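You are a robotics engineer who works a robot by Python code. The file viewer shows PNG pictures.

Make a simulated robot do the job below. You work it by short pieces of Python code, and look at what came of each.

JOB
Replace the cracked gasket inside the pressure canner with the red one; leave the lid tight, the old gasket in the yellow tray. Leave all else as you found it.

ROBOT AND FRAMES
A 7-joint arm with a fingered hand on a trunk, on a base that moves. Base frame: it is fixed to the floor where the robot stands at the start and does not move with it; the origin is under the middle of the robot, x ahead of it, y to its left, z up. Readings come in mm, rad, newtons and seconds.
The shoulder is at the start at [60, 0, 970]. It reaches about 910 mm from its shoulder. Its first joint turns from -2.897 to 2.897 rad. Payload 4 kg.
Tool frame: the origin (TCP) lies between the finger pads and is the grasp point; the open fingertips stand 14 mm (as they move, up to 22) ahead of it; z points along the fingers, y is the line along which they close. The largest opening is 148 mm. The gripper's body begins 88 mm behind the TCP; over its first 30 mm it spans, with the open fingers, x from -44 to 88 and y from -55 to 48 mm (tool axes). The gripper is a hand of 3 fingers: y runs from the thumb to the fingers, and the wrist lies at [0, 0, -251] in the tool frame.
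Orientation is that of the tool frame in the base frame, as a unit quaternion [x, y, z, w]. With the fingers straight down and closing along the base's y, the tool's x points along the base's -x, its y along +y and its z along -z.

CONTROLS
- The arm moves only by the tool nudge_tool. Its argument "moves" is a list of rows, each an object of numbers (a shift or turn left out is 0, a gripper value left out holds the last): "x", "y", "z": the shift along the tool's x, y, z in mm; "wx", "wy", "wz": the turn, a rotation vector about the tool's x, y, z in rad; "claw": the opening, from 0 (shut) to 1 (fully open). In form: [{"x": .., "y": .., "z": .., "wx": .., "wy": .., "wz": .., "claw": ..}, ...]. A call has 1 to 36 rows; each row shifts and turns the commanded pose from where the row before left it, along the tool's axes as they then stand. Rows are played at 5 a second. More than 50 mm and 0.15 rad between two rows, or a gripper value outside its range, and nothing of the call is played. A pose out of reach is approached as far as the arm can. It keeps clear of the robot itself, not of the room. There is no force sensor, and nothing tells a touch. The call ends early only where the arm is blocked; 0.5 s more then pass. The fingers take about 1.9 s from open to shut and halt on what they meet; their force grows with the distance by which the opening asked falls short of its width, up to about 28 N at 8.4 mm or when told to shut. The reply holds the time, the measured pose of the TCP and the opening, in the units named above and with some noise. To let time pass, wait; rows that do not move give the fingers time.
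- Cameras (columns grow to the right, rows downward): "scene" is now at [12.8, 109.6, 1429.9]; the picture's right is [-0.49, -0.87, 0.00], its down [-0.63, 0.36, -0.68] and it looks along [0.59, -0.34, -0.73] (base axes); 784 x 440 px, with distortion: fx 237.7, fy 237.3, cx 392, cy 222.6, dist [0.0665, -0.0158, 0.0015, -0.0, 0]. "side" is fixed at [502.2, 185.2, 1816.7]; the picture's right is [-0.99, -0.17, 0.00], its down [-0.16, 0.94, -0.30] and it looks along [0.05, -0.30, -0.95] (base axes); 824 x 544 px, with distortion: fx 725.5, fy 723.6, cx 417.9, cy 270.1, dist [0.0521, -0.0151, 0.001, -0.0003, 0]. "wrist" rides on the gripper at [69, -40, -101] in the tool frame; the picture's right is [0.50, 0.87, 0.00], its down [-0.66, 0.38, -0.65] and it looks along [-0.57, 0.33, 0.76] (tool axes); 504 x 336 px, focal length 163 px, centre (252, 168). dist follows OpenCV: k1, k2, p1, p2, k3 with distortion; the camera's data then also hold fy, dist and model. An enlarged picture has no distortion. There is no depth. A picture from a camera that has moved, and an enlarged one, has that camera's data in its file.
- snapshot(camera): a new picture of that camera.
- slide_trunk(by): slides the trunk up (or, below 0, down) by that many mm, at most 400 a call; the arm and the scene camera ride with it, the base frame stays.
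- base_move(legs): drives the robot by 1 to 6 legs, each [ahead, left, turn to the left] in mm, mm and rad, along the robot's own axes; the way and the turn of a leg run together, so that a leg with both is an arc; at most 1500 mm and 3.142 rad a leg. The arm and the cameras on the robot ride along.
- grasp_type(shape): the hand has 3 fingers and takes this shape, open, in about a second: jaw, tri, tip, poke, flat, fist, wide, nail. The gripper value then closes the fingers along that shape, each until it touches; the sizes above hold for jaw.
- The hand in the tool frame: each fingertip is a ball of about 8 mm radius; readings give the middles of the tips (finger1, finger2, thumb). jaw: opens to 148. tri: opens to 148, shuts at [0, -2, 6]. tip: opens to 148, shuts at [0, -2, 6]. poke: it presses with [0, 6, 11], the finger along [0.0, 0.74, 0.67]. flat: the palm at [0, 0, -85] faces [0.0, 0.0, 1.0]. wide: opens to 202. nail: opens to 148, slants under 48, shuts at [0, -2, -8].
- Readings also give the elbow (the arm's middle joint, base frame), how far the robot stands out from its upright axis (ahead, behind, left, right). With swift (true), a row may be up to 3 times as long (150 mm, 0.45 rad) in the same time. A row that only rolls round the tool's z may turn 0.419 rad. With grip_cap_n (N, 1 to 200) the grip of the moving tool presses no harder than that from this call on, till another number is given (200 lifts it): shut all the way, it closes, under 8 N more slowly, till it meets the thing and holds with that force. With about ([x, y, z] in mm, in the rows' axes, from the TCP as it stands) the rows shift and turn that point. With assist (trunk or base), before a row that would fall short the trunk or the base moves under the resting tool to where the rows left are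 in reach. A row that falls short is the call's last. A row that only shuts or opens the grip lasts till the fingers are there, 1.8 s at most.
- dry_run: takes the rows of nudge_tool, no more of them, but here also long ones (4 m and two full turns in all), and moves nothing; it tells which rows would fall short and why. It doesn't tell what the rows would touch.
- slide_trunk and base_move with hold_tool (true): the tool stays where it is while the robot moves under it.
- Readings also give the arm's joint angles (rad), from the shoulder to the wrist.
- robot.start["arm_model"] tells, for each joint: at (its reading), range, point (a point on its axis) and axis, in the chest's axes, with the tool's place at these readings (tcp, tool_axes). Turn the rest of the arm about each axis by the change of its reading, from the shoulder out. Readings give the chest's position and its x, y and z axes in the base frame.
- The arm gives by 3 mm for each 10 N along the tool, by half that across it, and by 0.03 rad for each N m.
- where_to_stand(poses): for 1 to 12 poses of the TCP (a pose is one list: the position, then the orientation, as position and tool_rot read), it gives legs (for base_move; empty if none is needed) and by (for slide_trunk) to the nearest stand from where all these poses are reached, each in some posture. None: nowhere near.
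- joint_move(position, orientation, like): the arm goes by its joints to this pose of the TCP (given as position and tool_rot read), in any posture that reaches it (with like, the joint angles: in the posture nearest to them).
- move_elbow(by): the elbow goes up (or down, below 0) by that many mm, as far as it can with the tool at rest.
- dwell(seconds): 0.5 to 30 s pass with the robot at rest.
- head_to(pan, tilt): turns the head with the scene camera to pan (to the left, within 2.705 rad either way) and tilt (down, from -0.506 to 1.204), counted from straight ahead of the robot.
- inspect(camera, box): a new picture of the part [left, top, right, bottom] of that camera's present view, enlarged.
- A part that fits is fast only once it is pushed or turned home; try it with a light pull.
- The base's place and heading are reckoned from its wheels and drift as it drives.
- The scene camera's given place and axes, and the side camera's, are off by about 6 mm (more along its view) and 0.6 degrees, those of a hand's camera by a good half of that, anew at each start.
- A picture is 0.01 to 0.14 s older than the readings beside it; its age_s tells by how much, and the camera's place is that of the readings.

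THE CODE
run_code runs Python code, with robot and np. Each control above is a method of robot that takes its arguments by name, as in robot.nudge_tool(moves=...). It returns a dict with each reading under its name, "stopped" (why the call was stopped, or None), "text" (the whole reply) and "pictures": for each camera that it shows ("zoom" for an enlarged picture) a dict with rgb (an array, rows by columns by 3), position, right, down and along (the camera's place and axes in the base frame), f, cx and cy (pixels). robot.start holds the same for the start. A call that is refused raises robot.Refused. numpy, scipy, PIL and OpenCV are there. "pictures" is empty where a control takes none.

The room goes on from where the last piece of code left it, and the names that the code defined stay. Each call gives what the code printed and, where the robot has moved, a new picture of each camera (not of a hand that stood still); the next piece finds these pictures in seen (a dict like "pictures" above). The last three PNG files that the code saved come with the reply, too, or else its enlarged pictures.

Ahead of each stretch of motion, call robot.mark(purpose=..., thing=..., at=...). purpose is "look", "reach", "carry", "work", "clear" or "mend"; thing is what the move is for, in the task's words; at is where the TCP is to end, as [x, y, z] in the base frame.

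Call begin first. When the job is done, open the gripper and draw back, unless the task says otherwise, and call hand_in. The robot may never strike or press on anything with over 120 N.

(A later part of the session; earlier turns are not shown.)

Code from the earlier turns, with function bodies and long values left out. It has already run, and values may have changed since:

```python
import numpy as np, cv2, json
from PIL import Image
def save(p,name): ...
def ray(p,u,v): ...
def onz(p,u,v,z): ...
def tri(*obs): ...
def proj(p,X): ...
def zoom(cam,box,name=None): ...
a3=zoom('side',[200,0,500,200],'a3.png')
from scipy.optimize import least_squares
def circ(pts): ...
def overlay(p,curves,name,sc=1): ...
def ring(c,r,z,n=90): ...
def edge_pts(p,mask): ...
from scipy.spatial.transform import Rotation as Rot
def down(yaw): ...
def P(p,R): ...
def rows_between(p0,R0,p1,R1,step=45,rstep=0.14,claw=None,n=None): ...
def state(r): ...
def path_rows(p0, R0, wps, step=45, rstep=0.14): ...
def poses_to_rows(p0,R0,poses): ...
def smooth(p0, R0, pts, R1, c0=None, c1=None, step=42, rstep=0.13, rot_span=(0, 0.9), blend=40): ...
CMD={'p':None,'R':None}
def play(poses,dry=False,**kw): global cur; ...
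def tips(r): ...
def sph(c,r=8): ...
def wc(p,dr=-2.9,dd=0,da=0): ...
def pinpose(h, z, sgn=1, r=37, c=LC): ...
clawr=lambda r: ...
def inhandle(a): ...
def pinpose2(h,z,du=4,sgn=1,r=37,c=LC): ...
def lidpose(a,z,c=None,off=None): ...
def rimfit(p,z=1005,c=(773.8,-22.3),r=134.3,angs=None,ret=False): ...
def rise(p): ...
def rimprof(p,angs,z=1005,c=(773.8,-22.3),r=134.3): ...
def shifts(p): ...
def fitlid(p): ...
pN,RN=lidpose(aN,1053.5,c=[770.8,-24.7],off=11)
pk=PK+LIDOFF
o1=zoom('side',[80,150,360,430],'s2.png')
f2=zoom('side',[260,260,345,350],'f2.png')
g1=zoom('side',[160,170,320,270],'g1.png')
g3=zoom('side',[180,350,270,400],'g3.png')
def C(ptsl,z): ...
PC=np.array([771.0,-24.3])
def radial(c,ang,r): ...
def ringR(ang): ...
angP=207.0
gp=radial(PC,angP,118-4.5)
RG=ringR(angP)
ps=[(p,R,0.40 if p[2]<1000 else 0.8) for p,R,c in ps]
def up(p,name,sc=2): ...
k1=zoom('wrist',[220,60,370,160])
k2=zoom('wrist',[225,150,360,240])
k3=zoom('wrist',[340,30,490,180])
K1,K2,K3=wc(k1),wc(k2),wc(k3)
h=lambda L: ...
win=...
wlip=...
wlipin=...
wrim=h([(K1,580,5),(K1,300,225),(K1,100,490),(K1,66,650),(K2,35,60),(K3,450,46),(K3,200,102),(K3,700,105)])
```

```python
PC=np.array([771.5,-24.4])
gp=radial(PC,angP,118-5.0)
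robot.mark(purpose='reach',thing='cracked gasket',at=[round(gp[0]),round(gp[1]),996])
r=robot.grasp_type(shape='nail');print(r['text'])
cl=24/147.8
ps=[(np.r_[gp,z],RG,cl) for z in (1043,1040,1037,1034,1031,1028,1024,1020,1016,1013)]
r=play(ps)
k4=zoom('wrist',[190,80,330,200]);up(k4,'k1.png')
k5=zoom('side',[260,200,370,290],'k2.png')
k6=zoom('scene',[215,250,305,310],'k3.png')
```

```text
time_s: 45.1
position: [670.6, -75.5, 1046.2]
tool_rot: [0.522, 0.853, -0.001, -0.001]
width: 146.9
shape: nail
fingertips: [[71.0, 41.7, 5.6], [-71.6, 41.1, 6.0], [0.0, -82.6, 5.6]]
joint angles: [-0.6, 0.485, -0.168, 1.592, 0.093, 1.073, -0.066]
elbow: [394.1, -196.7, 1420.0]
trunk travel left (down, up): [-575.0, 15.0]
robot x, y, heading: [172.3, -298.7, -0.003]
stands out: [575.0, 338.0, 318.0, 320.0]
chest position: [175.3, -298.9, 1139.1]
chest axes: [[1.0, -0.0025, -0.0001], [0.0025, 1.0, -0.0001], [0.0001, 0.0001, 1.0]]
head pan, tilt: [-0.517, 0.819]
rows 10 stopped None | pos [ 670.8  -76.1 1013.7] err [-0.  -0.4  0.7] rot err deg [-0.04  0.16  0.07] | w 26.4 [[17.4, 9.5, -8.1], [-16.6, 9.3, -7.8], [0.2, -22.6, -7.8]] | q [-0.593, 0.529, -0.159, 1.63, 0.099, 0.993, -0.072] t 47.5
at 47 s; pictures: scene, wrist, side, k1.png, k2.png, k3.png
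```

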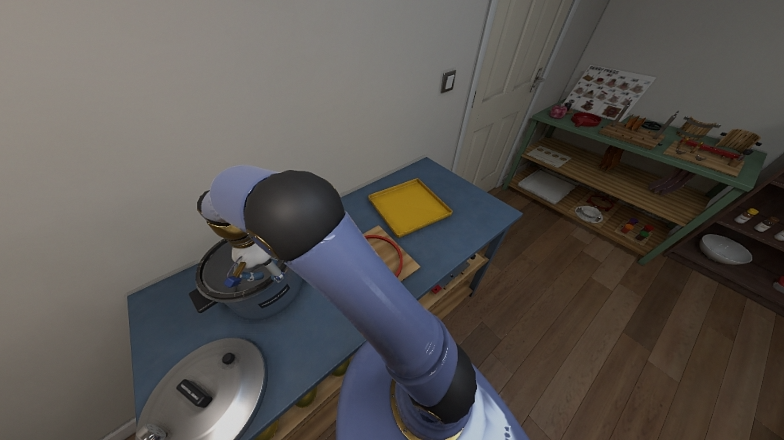

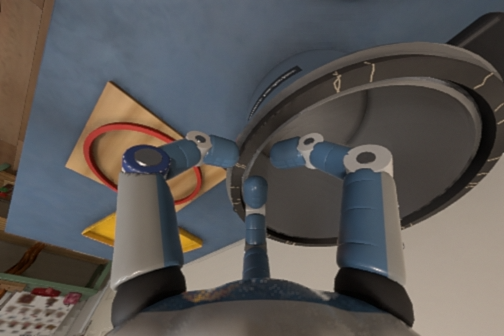

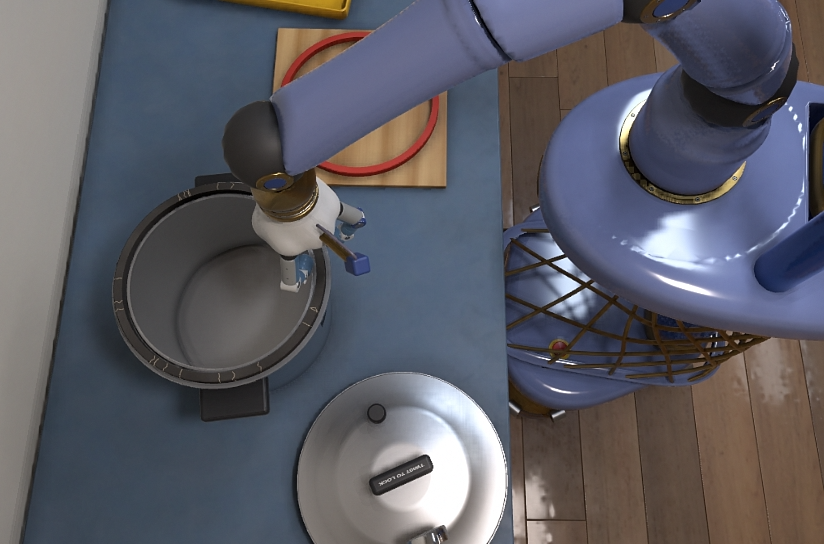

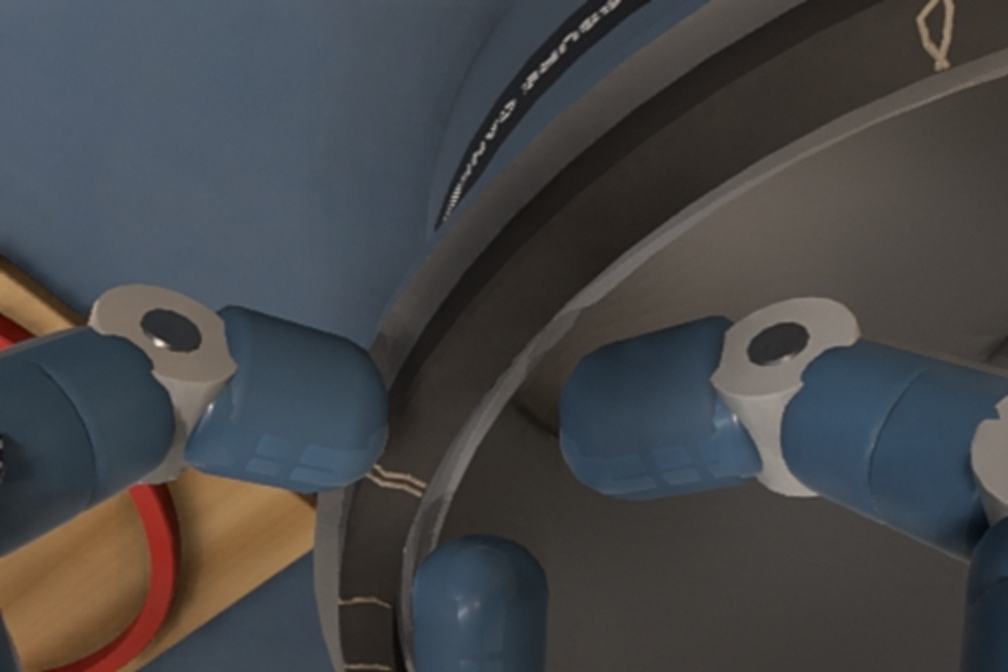

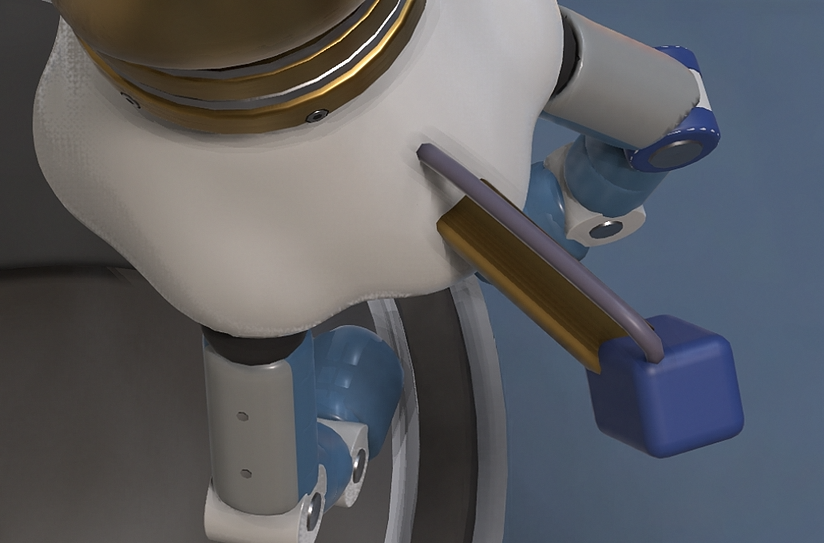

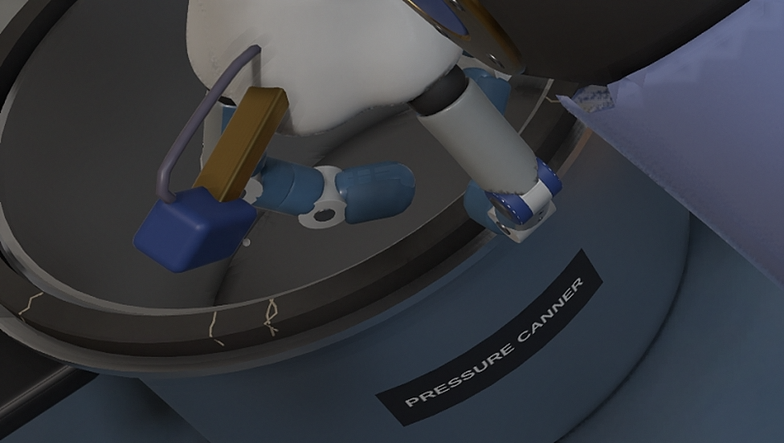

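```python
def polar(r,c=None):
    c=PC if c is None else c
    T=tips(r);return np.stack([np.hypot(*(T[:,:2]-c).T),T[:,2]],1).round(1).tolist()
gp=radial(PC,angP,111.3)
ps=[(np.r_[gp,z],RG,None) for z in (1007,1001,997,994.5,993.5)]
r=play(ps);print(polar(r))
k4=zoom('wrist',[190,80,330,200]);up(k4,'k1.png')
r=play([(np.r_[gp,993.5],RG,0.0)],grip_cap_n=8);print(polar(r))
k5=zoom('wrist',[190,80,330,200]);up(k5,'k2.png')
k6=zoom('scene',[225,255,295,305],'k3.png')
```

```text
rows 5 stopped None | pos [672.7 -75.8 996.3] err [ 0.4 -0.9  2.8] rot err deg [ 0.06  0.1  -0.09] | w 23.9 [[16.3, 9.9, -7.7], [-16.6, 9.3, -7.8], [-0.2, -19.7, -8.8]] | q [-0.588, 0.559, -0.154, 1.641, 0.103, 0.953, -0.077] t 48.7
[[102.6, 1004.0], [103.6, 1004.1], [131.1, 1005.1]]
rows 1 stopped None | pos [673.6 -75.  995.8] err [ 1.3 -0.1  2.3] rot err deg [ 0.16  0.04 -0.09] | w 10.9 [[8.1, 4.8, -8.1], [-6.5, 4.5, -7.9], [-0.2, -19.7, -8.8]] | q [-0.588, 0.559, -0.154, 1.641, 0.105, 0.951, -0.075] t 49.8
[[105.7, 1003.9], [106.0, 1003.7], [129.9, 1004.6]]
at 50 s; pictures: scene, wrist, side, k1.png, k2.png, k3.png
```

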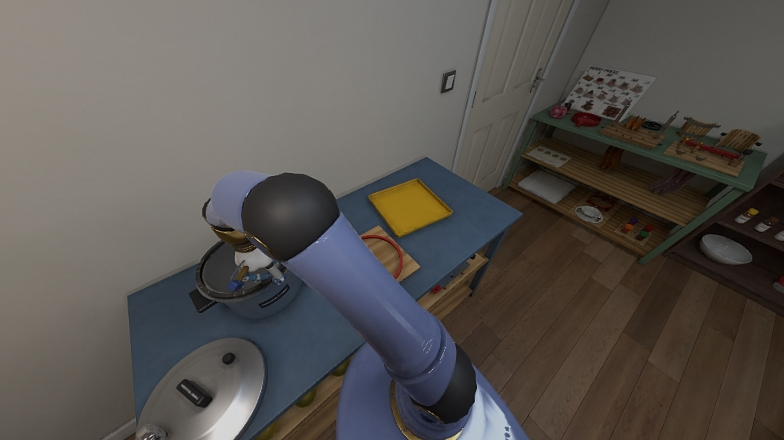

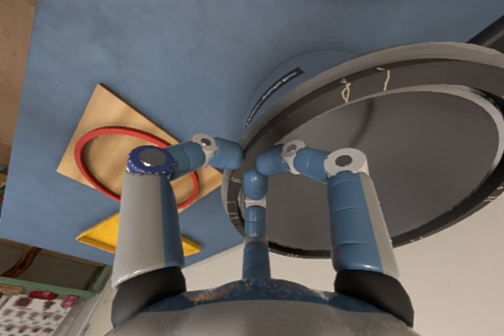

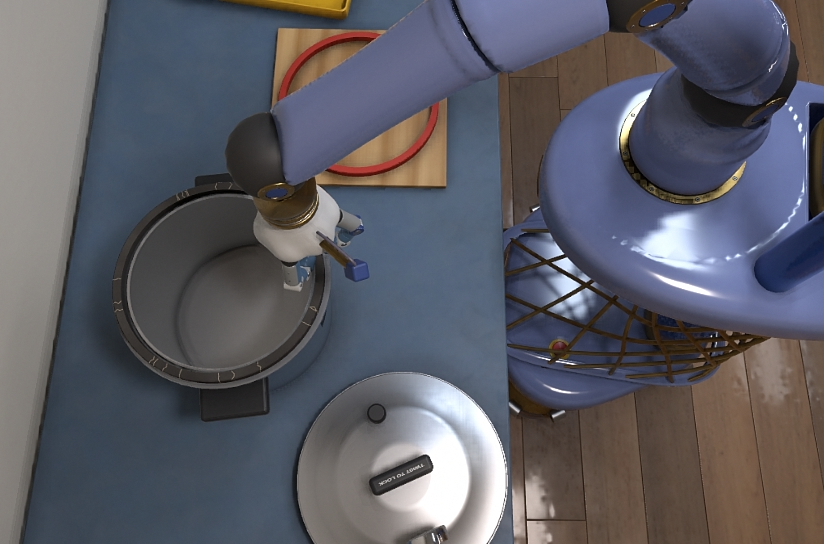

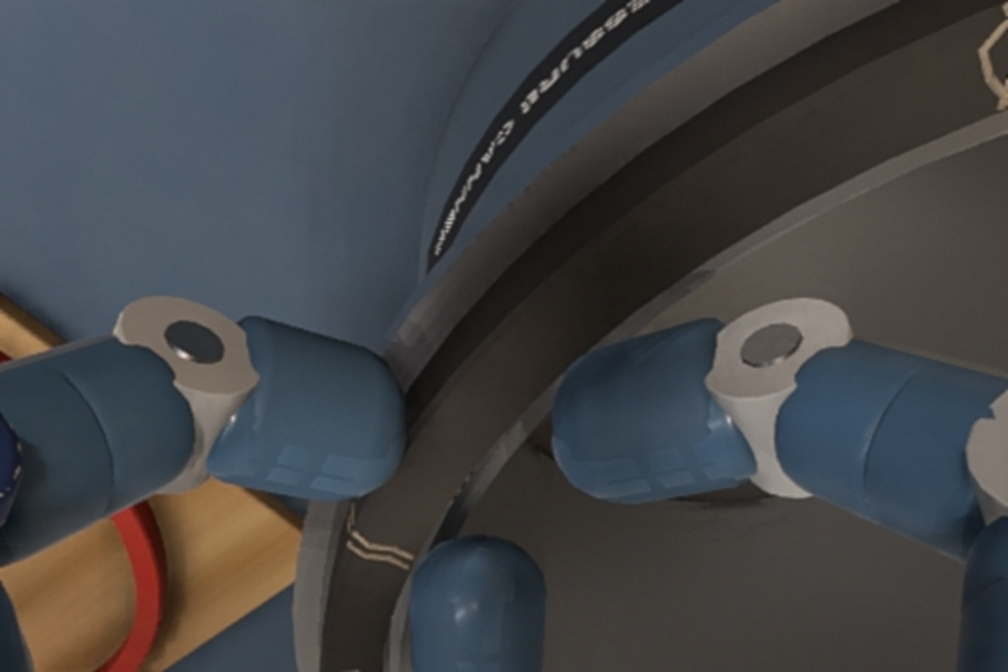

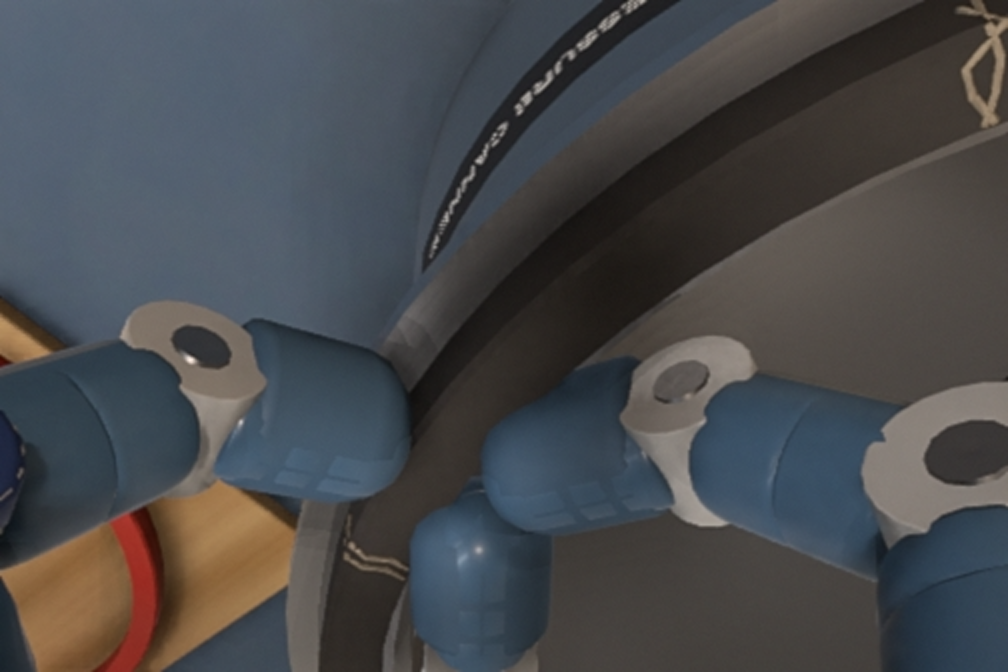

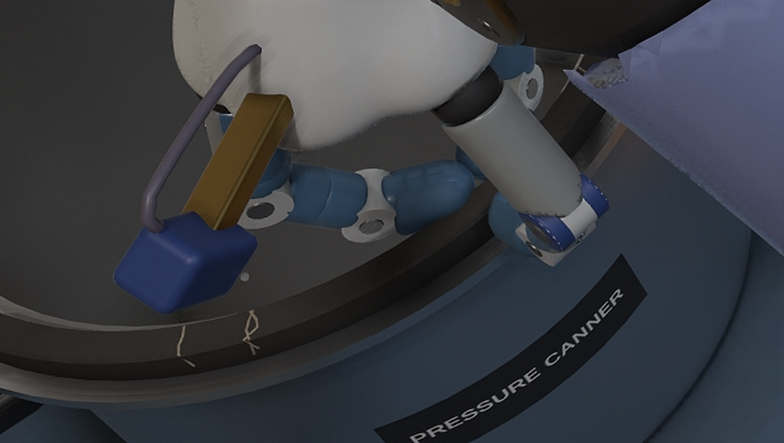

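```python
robot.mark(purpose='carry',thing='cracked gasket',at=[800,-598,826])
r=play([(np.r_[gp,z],RG,0.0) for z in (995,999,1005,1011)],grip_cap_n=14);print(polar(r))
k5=zoom('wrist',[190,80,330,200]);up(k5,'k2.png')
k6=zoom('scene',[185,220,315,320],'k3.png')
k7=zoom('side',[80,150,360,430],'k1.png')
```

```text
rows 4 stopped None | pos [ 670.9  -76.1 1013.1] err [-1.4 -1.2  2.1] rot err deg [ 0.06  0.1  -0.09] | w 6.5 [[6.6, 5.6, -7.3], [-6.7, 3.0, -7.5], [-0.4, -16.3, -8.8]] | q [-0.59, 0.532, -0.155, 1.63, 0.098, 0.99, -0.07] t 51.1
[[107.7, 1020.4], [110.3, 1020.6], [129.4, 1021.9]]
at 51 s; pictures: scene, wrist, side, k2.png, k3.png, k1.png
```

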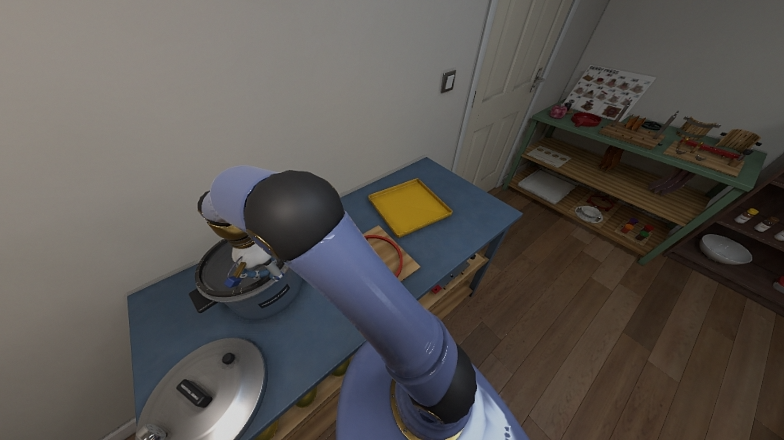

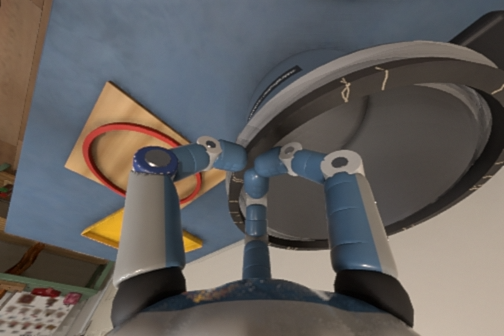

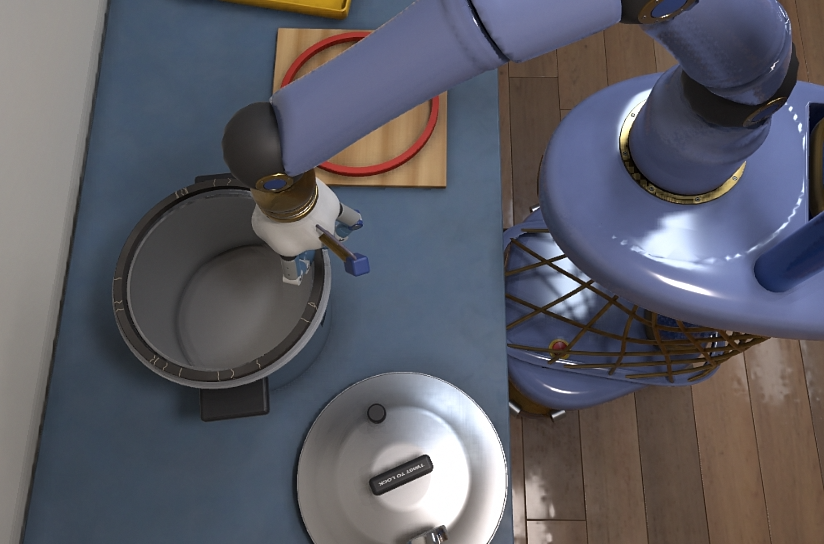

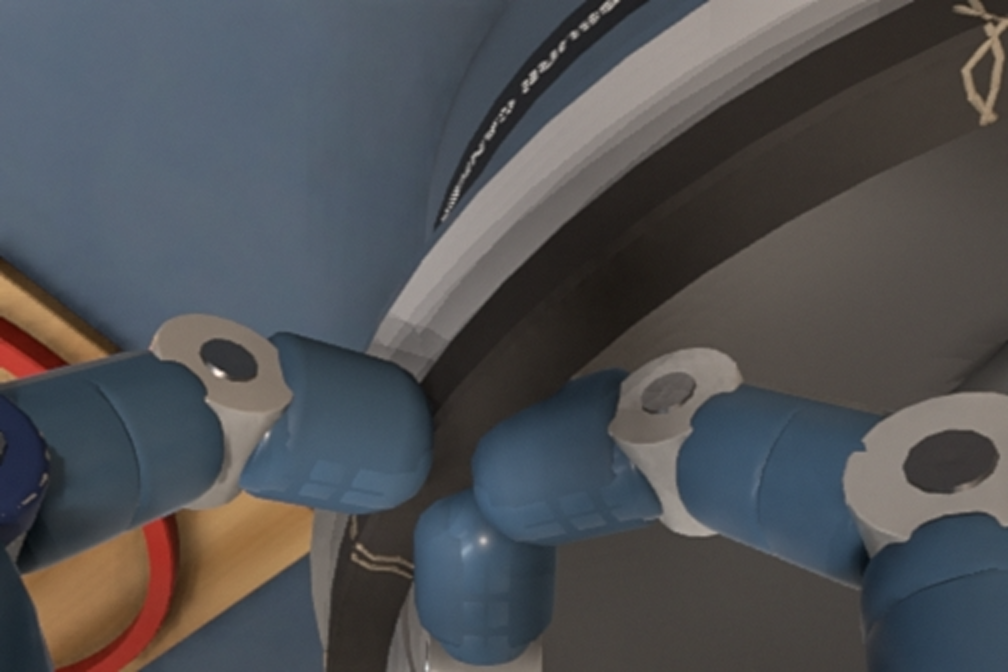

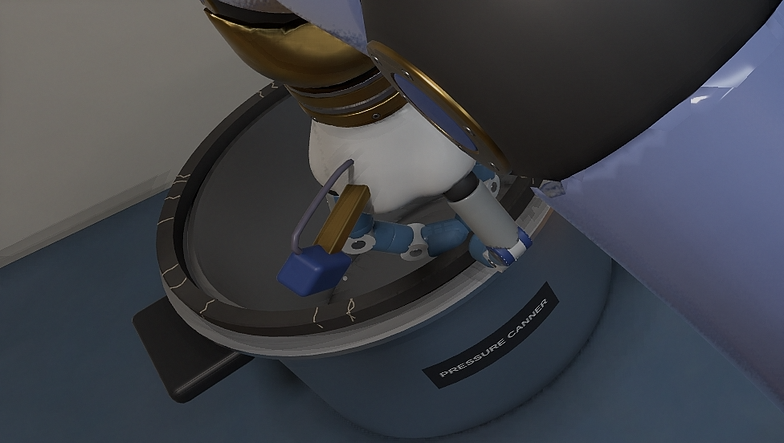

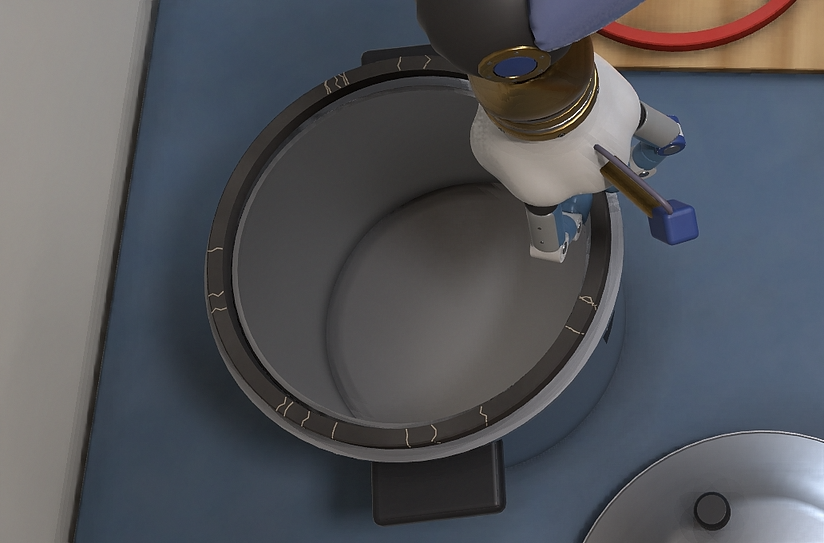

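```python
r=play([(np.r_[gp,z],RG,0.0) for z in (1017,1025,1033,1040)],grip_cap_n=20);print(polar(r))
k5=zoom('wrist',[190,80,330,200]);up(k5,'k2.png')
k6=zoom('scene',[185,220,315,320],'k3.png')
k7=zoom('side',[80,150,360,430],'k1.png')
```

```text
rows 4 stopped None | pos [ 672.   -75.  1041.9] err [-0.3 -0.1  1.9] rot err deg [ 0.02  0.26 -0.09] | w 6.2 [[5.0, 5.1, -8.4], [-4.7, 4.6, -7.9], [-0.6, -15.6, -8.6]] | q [-0.592, 0.497, -0.157, 1.587, 0.087, 1.068, -0.063] t 52.3
[[106.6, 1050.3], [107.1, 1049.8], [127.2, 1050.6]]
at 52 s; pictures: scene, wrist, side, k2.png, k3.png, k1.png
```

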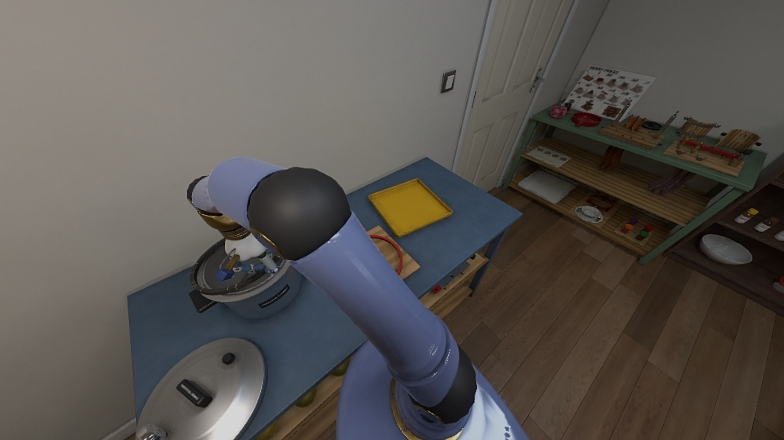

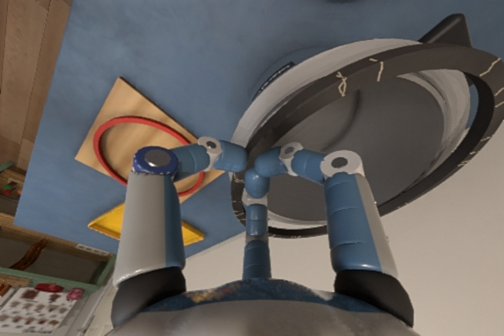

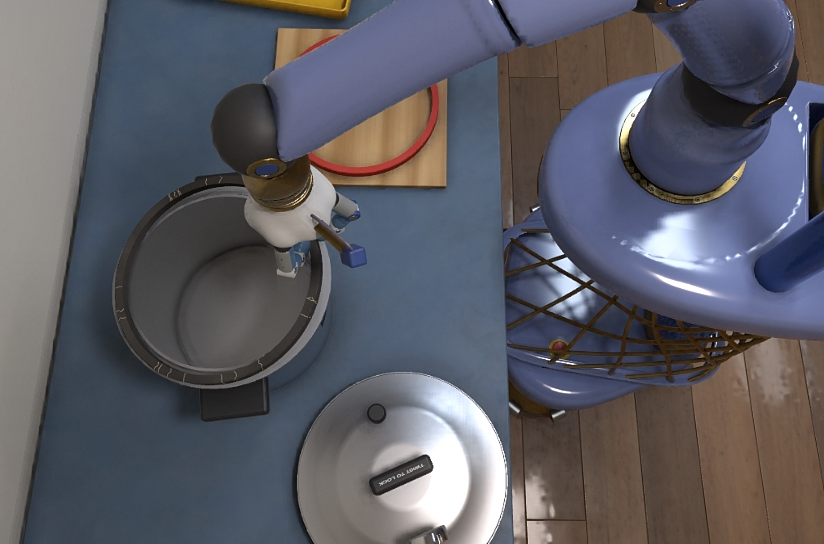

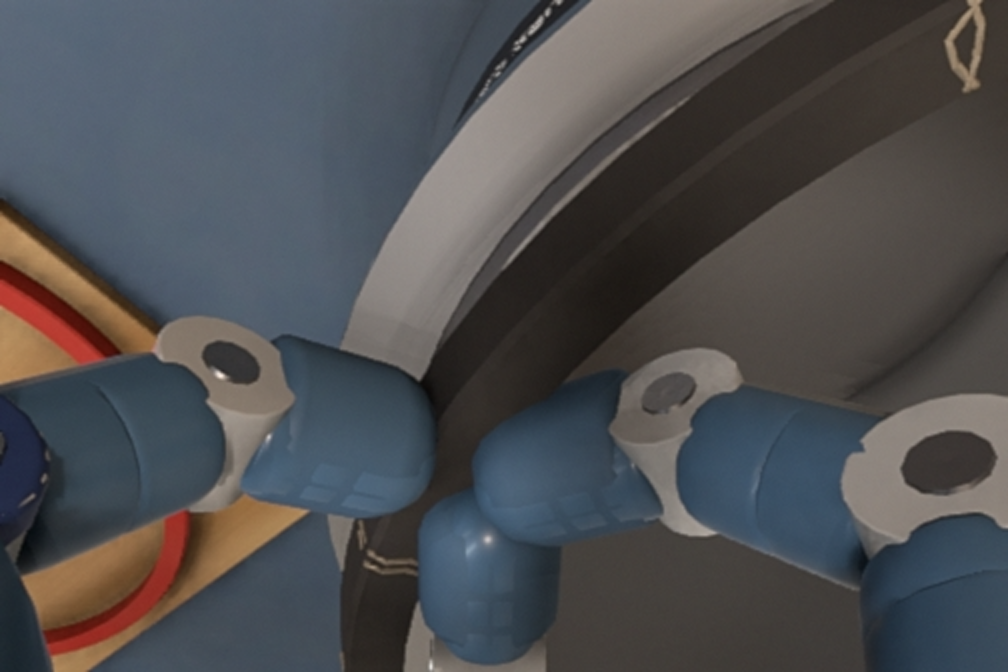

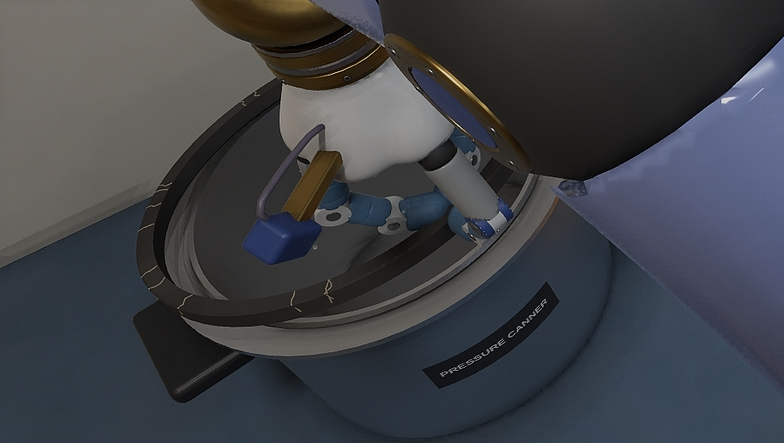

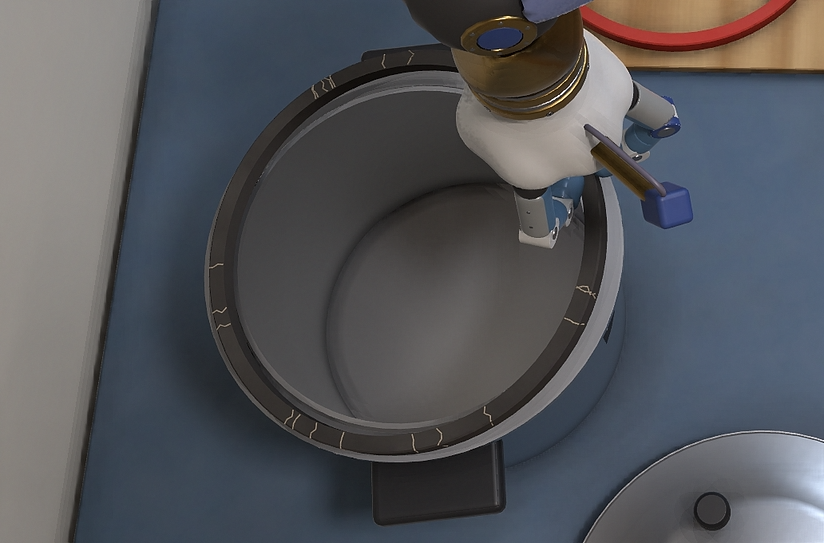

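```python
# inner ends of cracks: seated picture (o1) and now (k7)
old=[(223,249),(223,291),(226,309),(292,405),(310,412),(337,424),(408,432),(433,428),(484,411),(569,335),(583,306),(406,77),(432,75),(334,97)]
now=[(223,264),(227,308),(231,325),(299,417),(317,423),(343,432),(414,435),(438,429),(487,406),(565,319),(577,288),(384,68),(408,65),(316,99)]
X0=np.array([onz(o1,u,v,1000) for u,v in old]);c0=np.array([772.8,-22.5,1000])
def fitpose(obs,x0=np.zeros(6)):
    def f(q):
        X=Rot.from_rotvec(q[:3]).apply(X0-c0)+c0+q[3:]
        return np.concatenate([(proj(p,X[idx])-np.array(uv)).ravel() for p,idx,uv in obs])
    s=least_squares(f,x0);return s.x,np.abs(s.fun).mean()
q,e=fitpose([(k7,list(range(14)),now),(k6,[9,10],[(297,291),(329,279)])],np.array([-0.08,0.17,0,0,0,20]))
print(np.degrees(q[:3]).round(1),q[3:].round(1),e)
Rr=Rot.from_rotvec(q[:3]);pts=Rr.apply(ring([0,0],118,0,12))+c0+q[3:];print(pts.round())
overlay(k6,[(Rr.apply(ring([0,0],113,0,120))+c0+q[3:],(255,0,0))],'k3.png')
```

```text
[-5.1  8.2  3.1] [-3.5  6.2 25.4] 1.5391459097577265
[[ 886.  -11. 1008.]
 [ 867.   47. 1005.]
 [ 821.   88. 1008.]
 [ 762.  101. 1015.]
 [ 705.   83. 1025.]
 [ 665.   38. 1035.]
 [ 653.  -22. 1043.]
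 [ 672.  -80. 1045.]
 [ 717. -121. 1043.]
 [ 776. -134. 1035.]
 [ 834. -115. 1026.]
 [ 874.  -70. 1016.]]
at 52 s; pictures: k3.png
```

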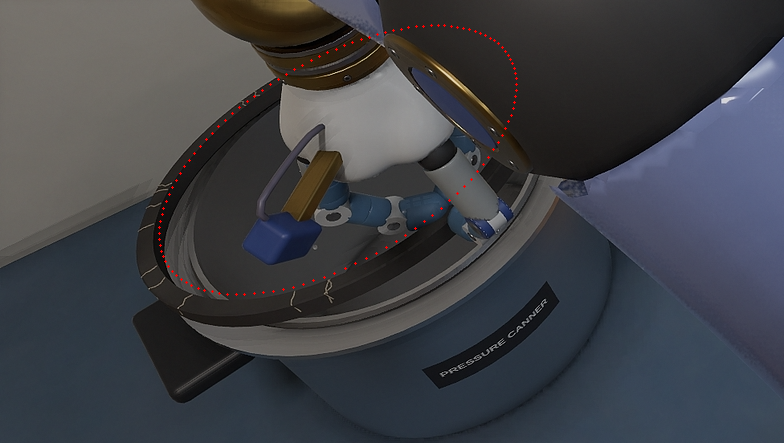

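```python
r=play([(np.r_[gp,z],RG,0.0) for z in (1045,1050,1055)],grip_cap_n=28);print(polar(r))
k5=zoom('wrist',[190,80,330,200]);up(k5,'k2.png')
k6=zoom('scene',[185,220,315,320],'k3.png')
k7=zoom('side',[80,150,360,430],'k1.png')
```

```text
rows 3 stopped None | pos [ 670.9  -75.9 1056.9] err [-1.4 -1.   1.9] rot err deg [-0.08  0.32 -0.18] | w 5.4 [[5.0, 5.1, -8.4], [-4.7, 4.6, -7.9], [-0.6, -15.6, -8.6]] | q [-0.592, 0.48, -0.157, 1.566, 0.084, 1.107, -0.059] t 53.2
[[108.0, 1065.3], [108.5, 1064.8], [128.6, 1065.6]]
at 53 s; pictures: scene, wrist, side, k2.png, k3.png, k1.png
```

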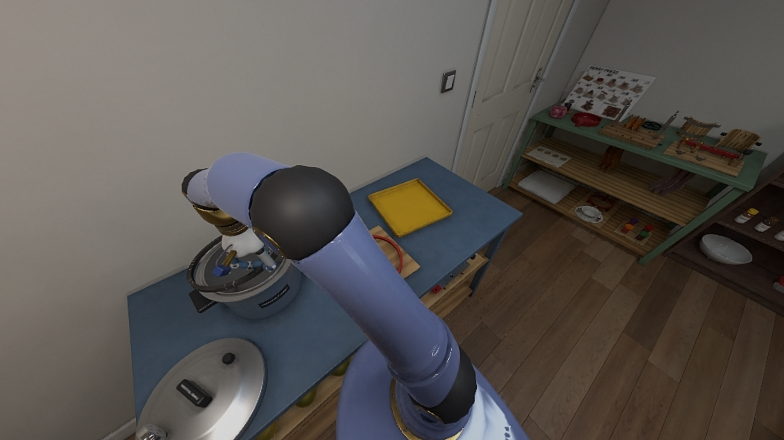

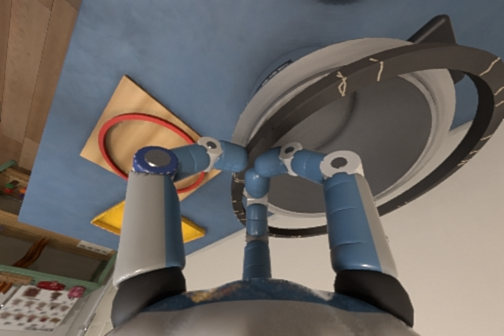

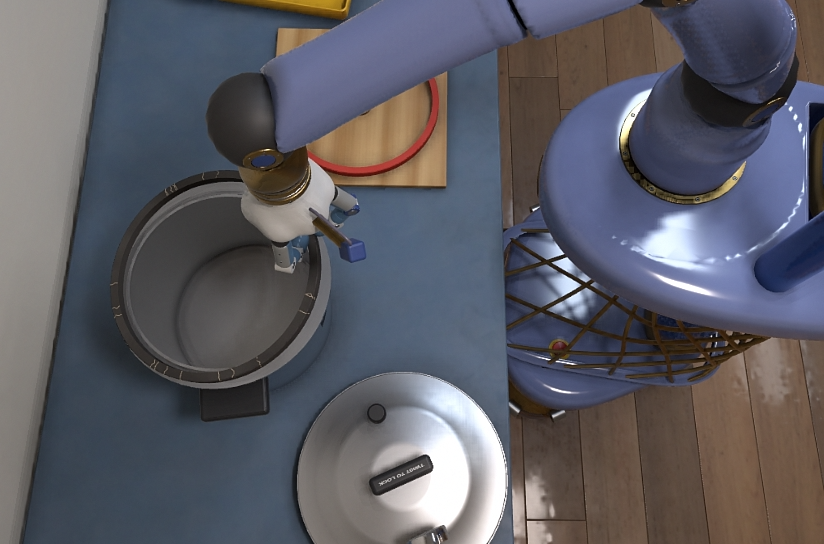

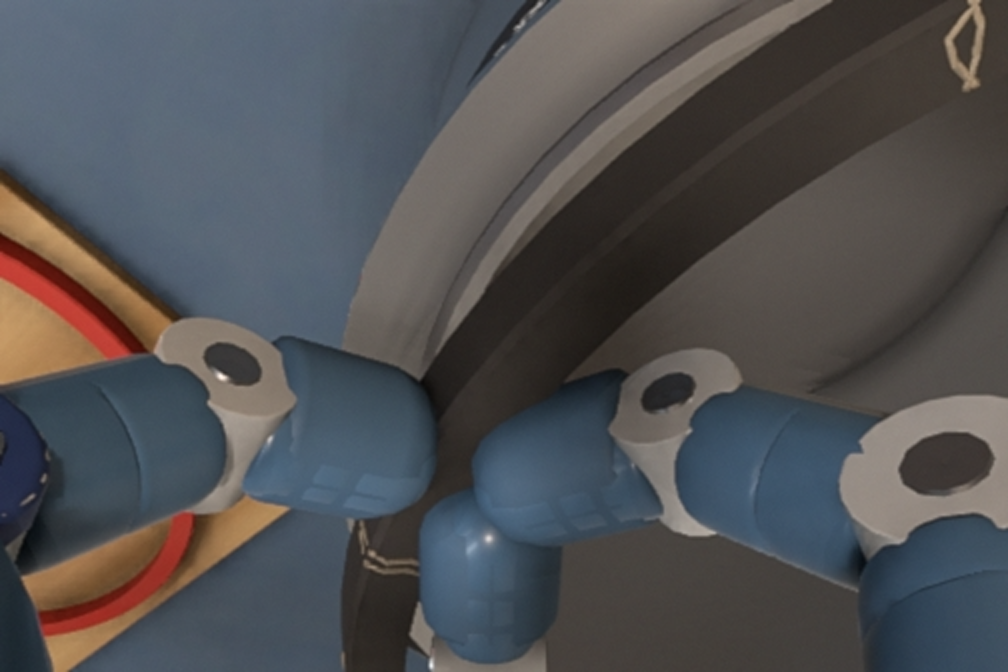

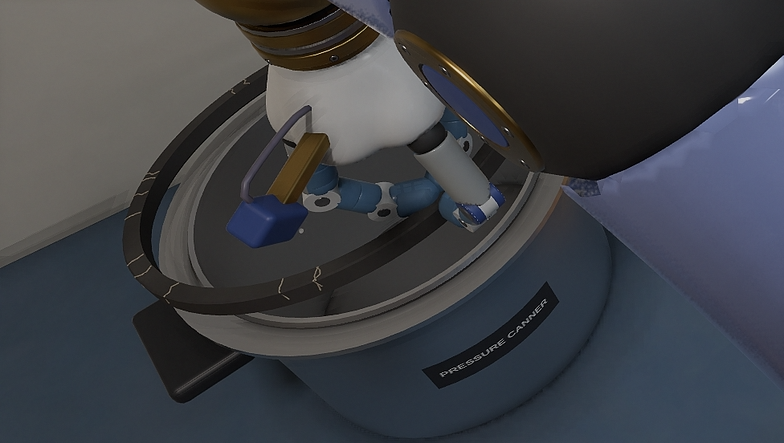

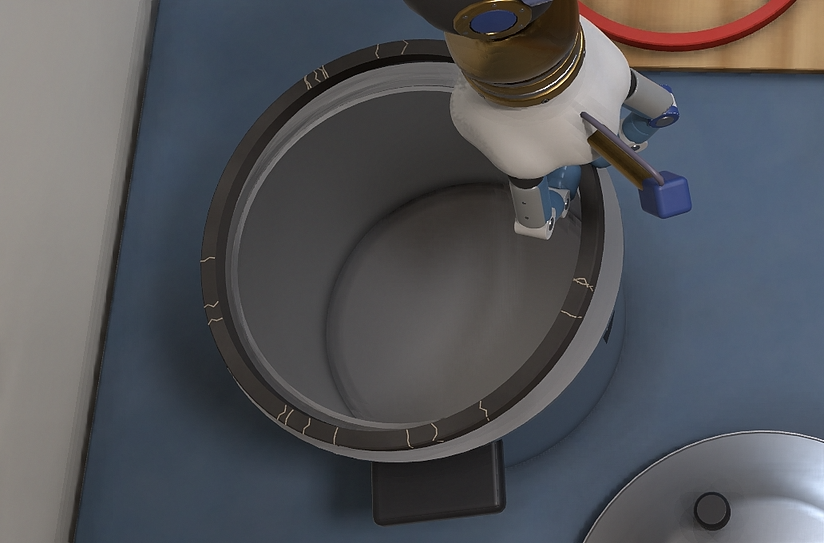

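```python
TCPfit=np.array([672,-75,1041.9])
ringC_tool=RG.inv().apply(np.array([768,-18.2,1027.4])-TCPfit);ringN_tool=RG.inv().apply(Rr.apply([0,0,1]))
print(ringC_tool,ringN_tool)
m1=zoom('wrist',[70,70,230,270]);up(m1,'k1.png')
m2=zoom('scene',[355,170,465,245],'k2.png')
m3=zoom('side',[215,0,365,45],'k3.png')
```

```text
[  7.0260826  111.32328671  14.5       ] [ 0.01921422  0.1676355  -0.98566178]
at 53 s; pictures: k1.png, k2.png, k3.png
```

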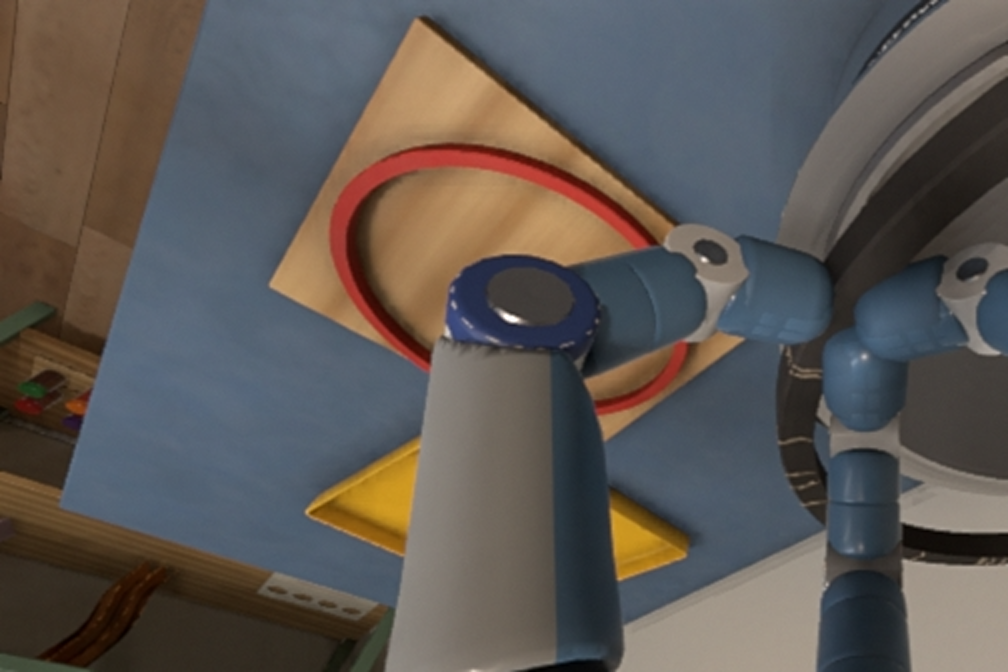

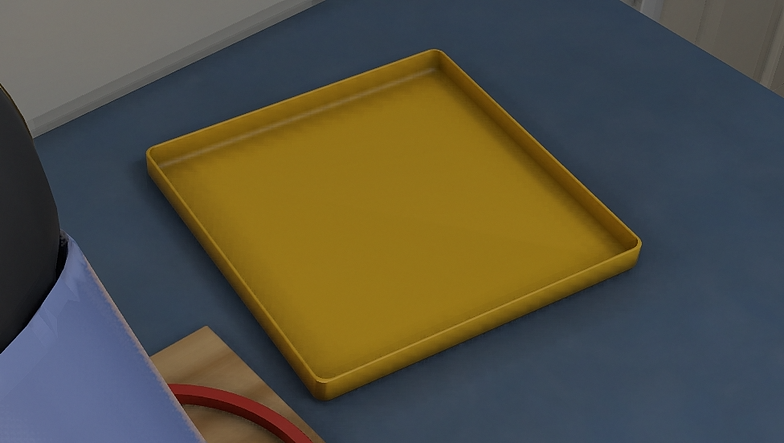

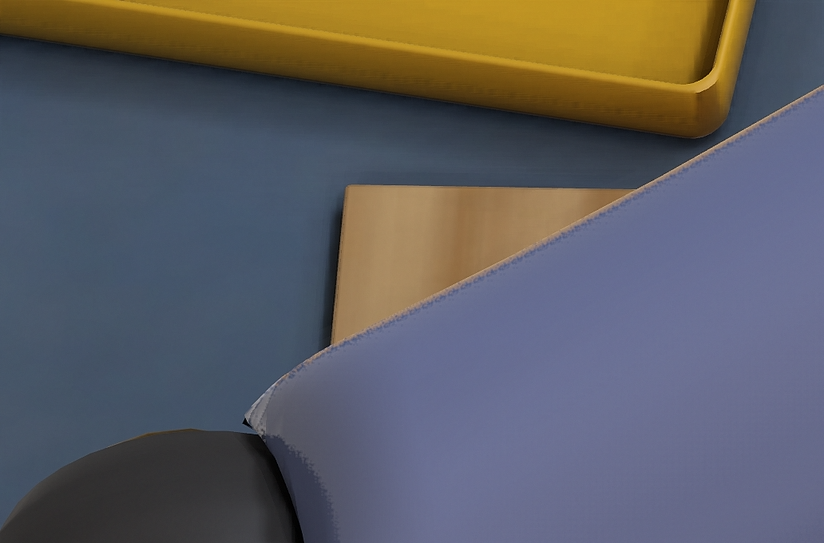

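```python
M1=wc(m1)
print('board c1',tri((M1,209.5,8.5),(a3,673,504)),'c2',tri((M1,135,143),(a3,676,84)))
print('tray -x-y',tri((M1,152.5,256),(m2,642,241)),'tray +x-y',tri((M1,344,272),(m2,436,48)))
print('on 841',onz(M1,152.5,256,841),onz(M1,344,272,841))
for z in (836,840,844):
    print(z,'side',onz(m3,705,90,z).round(1),onz(m3,100,18,z).round(1),'scene',[onz(m2,u,v,z)[:2].round().tolist() for u,v in [(147,151),(436,49),(641,241),(322,381)]])
print('side bottom',onz(m3,703,138,817))
print('board corner side',onz(m3,346,185,824),'scene',onz(m2,207,326,824))
```

```text
board c1 (array([ 535.1, -259.6,  830.3]), [0.6, 0.6]) c2 (array([ 574.2, -522.3,  831.5]), [0.1, 0.1])
tray -x-y (array([ 735.5, -821.1,  837.2]), [0.1, 0.1]) tray +x-y (array([ 1580.9, -1226.6,   358. ]), [23.4, 23.4])
on 841 [ 734.12052832 -812.07077815  841.        ] [1006.88204681 -514.39970645  841.        ]
836 side [ 742.8 -528.7  836. ] [ 920.9 -523.6  836. ] scene [[1025.0, -534.0], [1023.0, -821.0], [737.0, -821.0], [737.0, -532.0]]
840 side [ 741.9 -525.8  840. ] [ 919.2 -520.7  840. ] scene [[1020.0, -532.0], [1018.0, -818.0], [734.0, -818.0], [734.0, -531.0]]
844 side [ 740.9 -522.9  844. ] [ 917.5 -517.9  844. ] scene [[1016.0, -530.0], [1014.0, -815.0], [731.0, -815.0], [731.0, -529.0]]
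side bottom [ 744.80333137 -526.11019164  817.        ]
board corner side [ 841.85766036 -488.18465077  824.        ] scene [ 834.73442602 -490.58453807  824.        ]
at 53 s; pictures: none, as the robot has not moved
```

```python
def tilt(R,deg): return R*Rot.from_rotvec([np.radians(deg),0,0])
for s in (7,-7): print(s,tilt(RG,s).apply(ringN_tool).round(3))
RT=tilt(ringR(138.5),-7)
print('normal',RT.apply(ringN_tool).round(3))
TC=np.array([878,-669.0])
pT=np.r_[TC,0]-RT.apply(ringC_tool);pT[2]=826;print(pT)
robot.mark(purpose='carry',thing='cracked gasket',at=pT.round().tolist())
ps=smooth(CMD['p'],CMD['R'],[[690,-150,1072],[740,-370,1066],[pT[0]-5,pT[1]+15,925],[pT[0],pT[1],865]],RT,step=27,rstep=0.08,rot_span=(0.03,0.85),blend=70)
print(len(ps),play(ps,dry=True))
# clearance of the ring over the pot along the way
worst=1e9
for p,R,c in ps:
    ctr=p+R.apply(ringC_tool);nn=R.apply(ringN_tool);a=np.cross(nn,[1,0,0]);a/=np.linalg.norm(a);b_=np.cross(nn,a)
    t=np.linspace(0,6.28,60);Q=ctr+123*(np.outer(np.cos(t),a)+np.outer(np.sin(t),b_))
    m=np.hypot(*(Q[:,:2]-PC).T)<185
    if m.any(): worst=min(worst,(Q[m,2]-12-996).min())
print('clear',worst)
```

```text
7 [0.247 0.147 0.958]
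-7 [0.032 0.038 0.999]
normal [ 0.047 -0.016  0.999]
[ 789.26615426 -599.87609707  826.        ]
25 every row is in reach
fingertips at the last pose, as now bent (base frame): [[796.0, -600.0, 875.0], [789.0, -607.0, 875.0], [777.0, -589.0, 873.0]]
clear 14.592551554415536
at 53 s; pictures: scene, wrist, side
```

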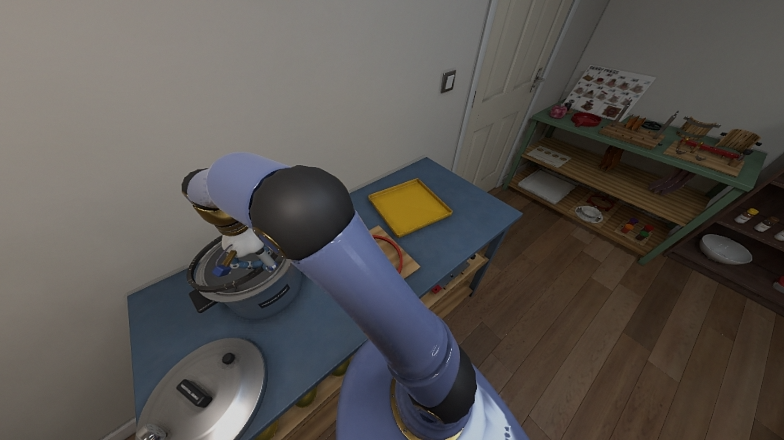

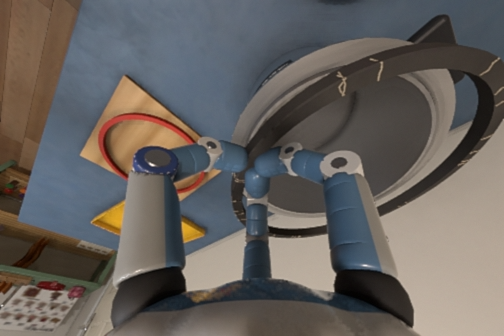

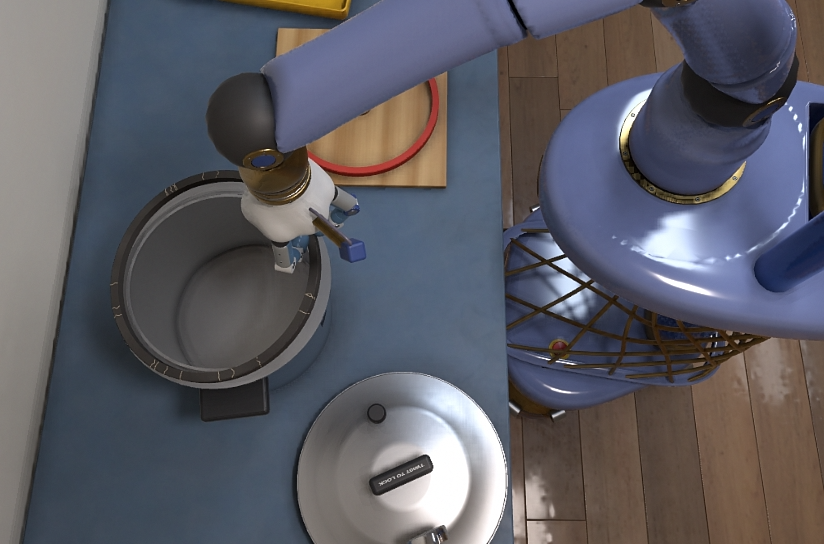

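```python
RT=tilt(ringR(134.5),-7.5)
pT=np.r_[TC,0]-RT.apply(ringC_tool);pT[2]=826;print(pT)
robot.mark(purpose='carry',thing='cracked gasket',at=pT.round().tolist())
ps=smooth(CMD['p'],CMD['R'],[[688,-140,1078],[740,-370,1068],[pT[0]-5,pT[1]+15,925],[pT[0],pT[1],865]],RT,step=27,rstep=0.08,rot_span=(0.0,0.85),blend=70)
r=play(ps)
m1=zoom('wrist',[190,80,330,200]);up(m1,'k1.png')
m2=zoom('scene',[355,150,465,245],'k2.png')
m3=zoom('side',[215,0,365,45],'k3.png')
```

```text
[ 794.30209497 -593.85263294  826.        ]
rows 25 stopped None | pos [ 794.2 -594.3  866.9] err [-0.1 -0.4  1.9] rot err deg [ 0.07 -0.01 -0.1 ] | w 4.8 [[5.0, 5.1, -8.4], [-4.7, 4.6, -7.9], [-0.2, -14.5, -9.2]] | q [0.241, 1.119, -0.452, 1.096, 0.464, 0.894, 0.089] t 58.7
at 59 s; pictures: scene, wrist, side, k1.png, k2.png, k3.png
```

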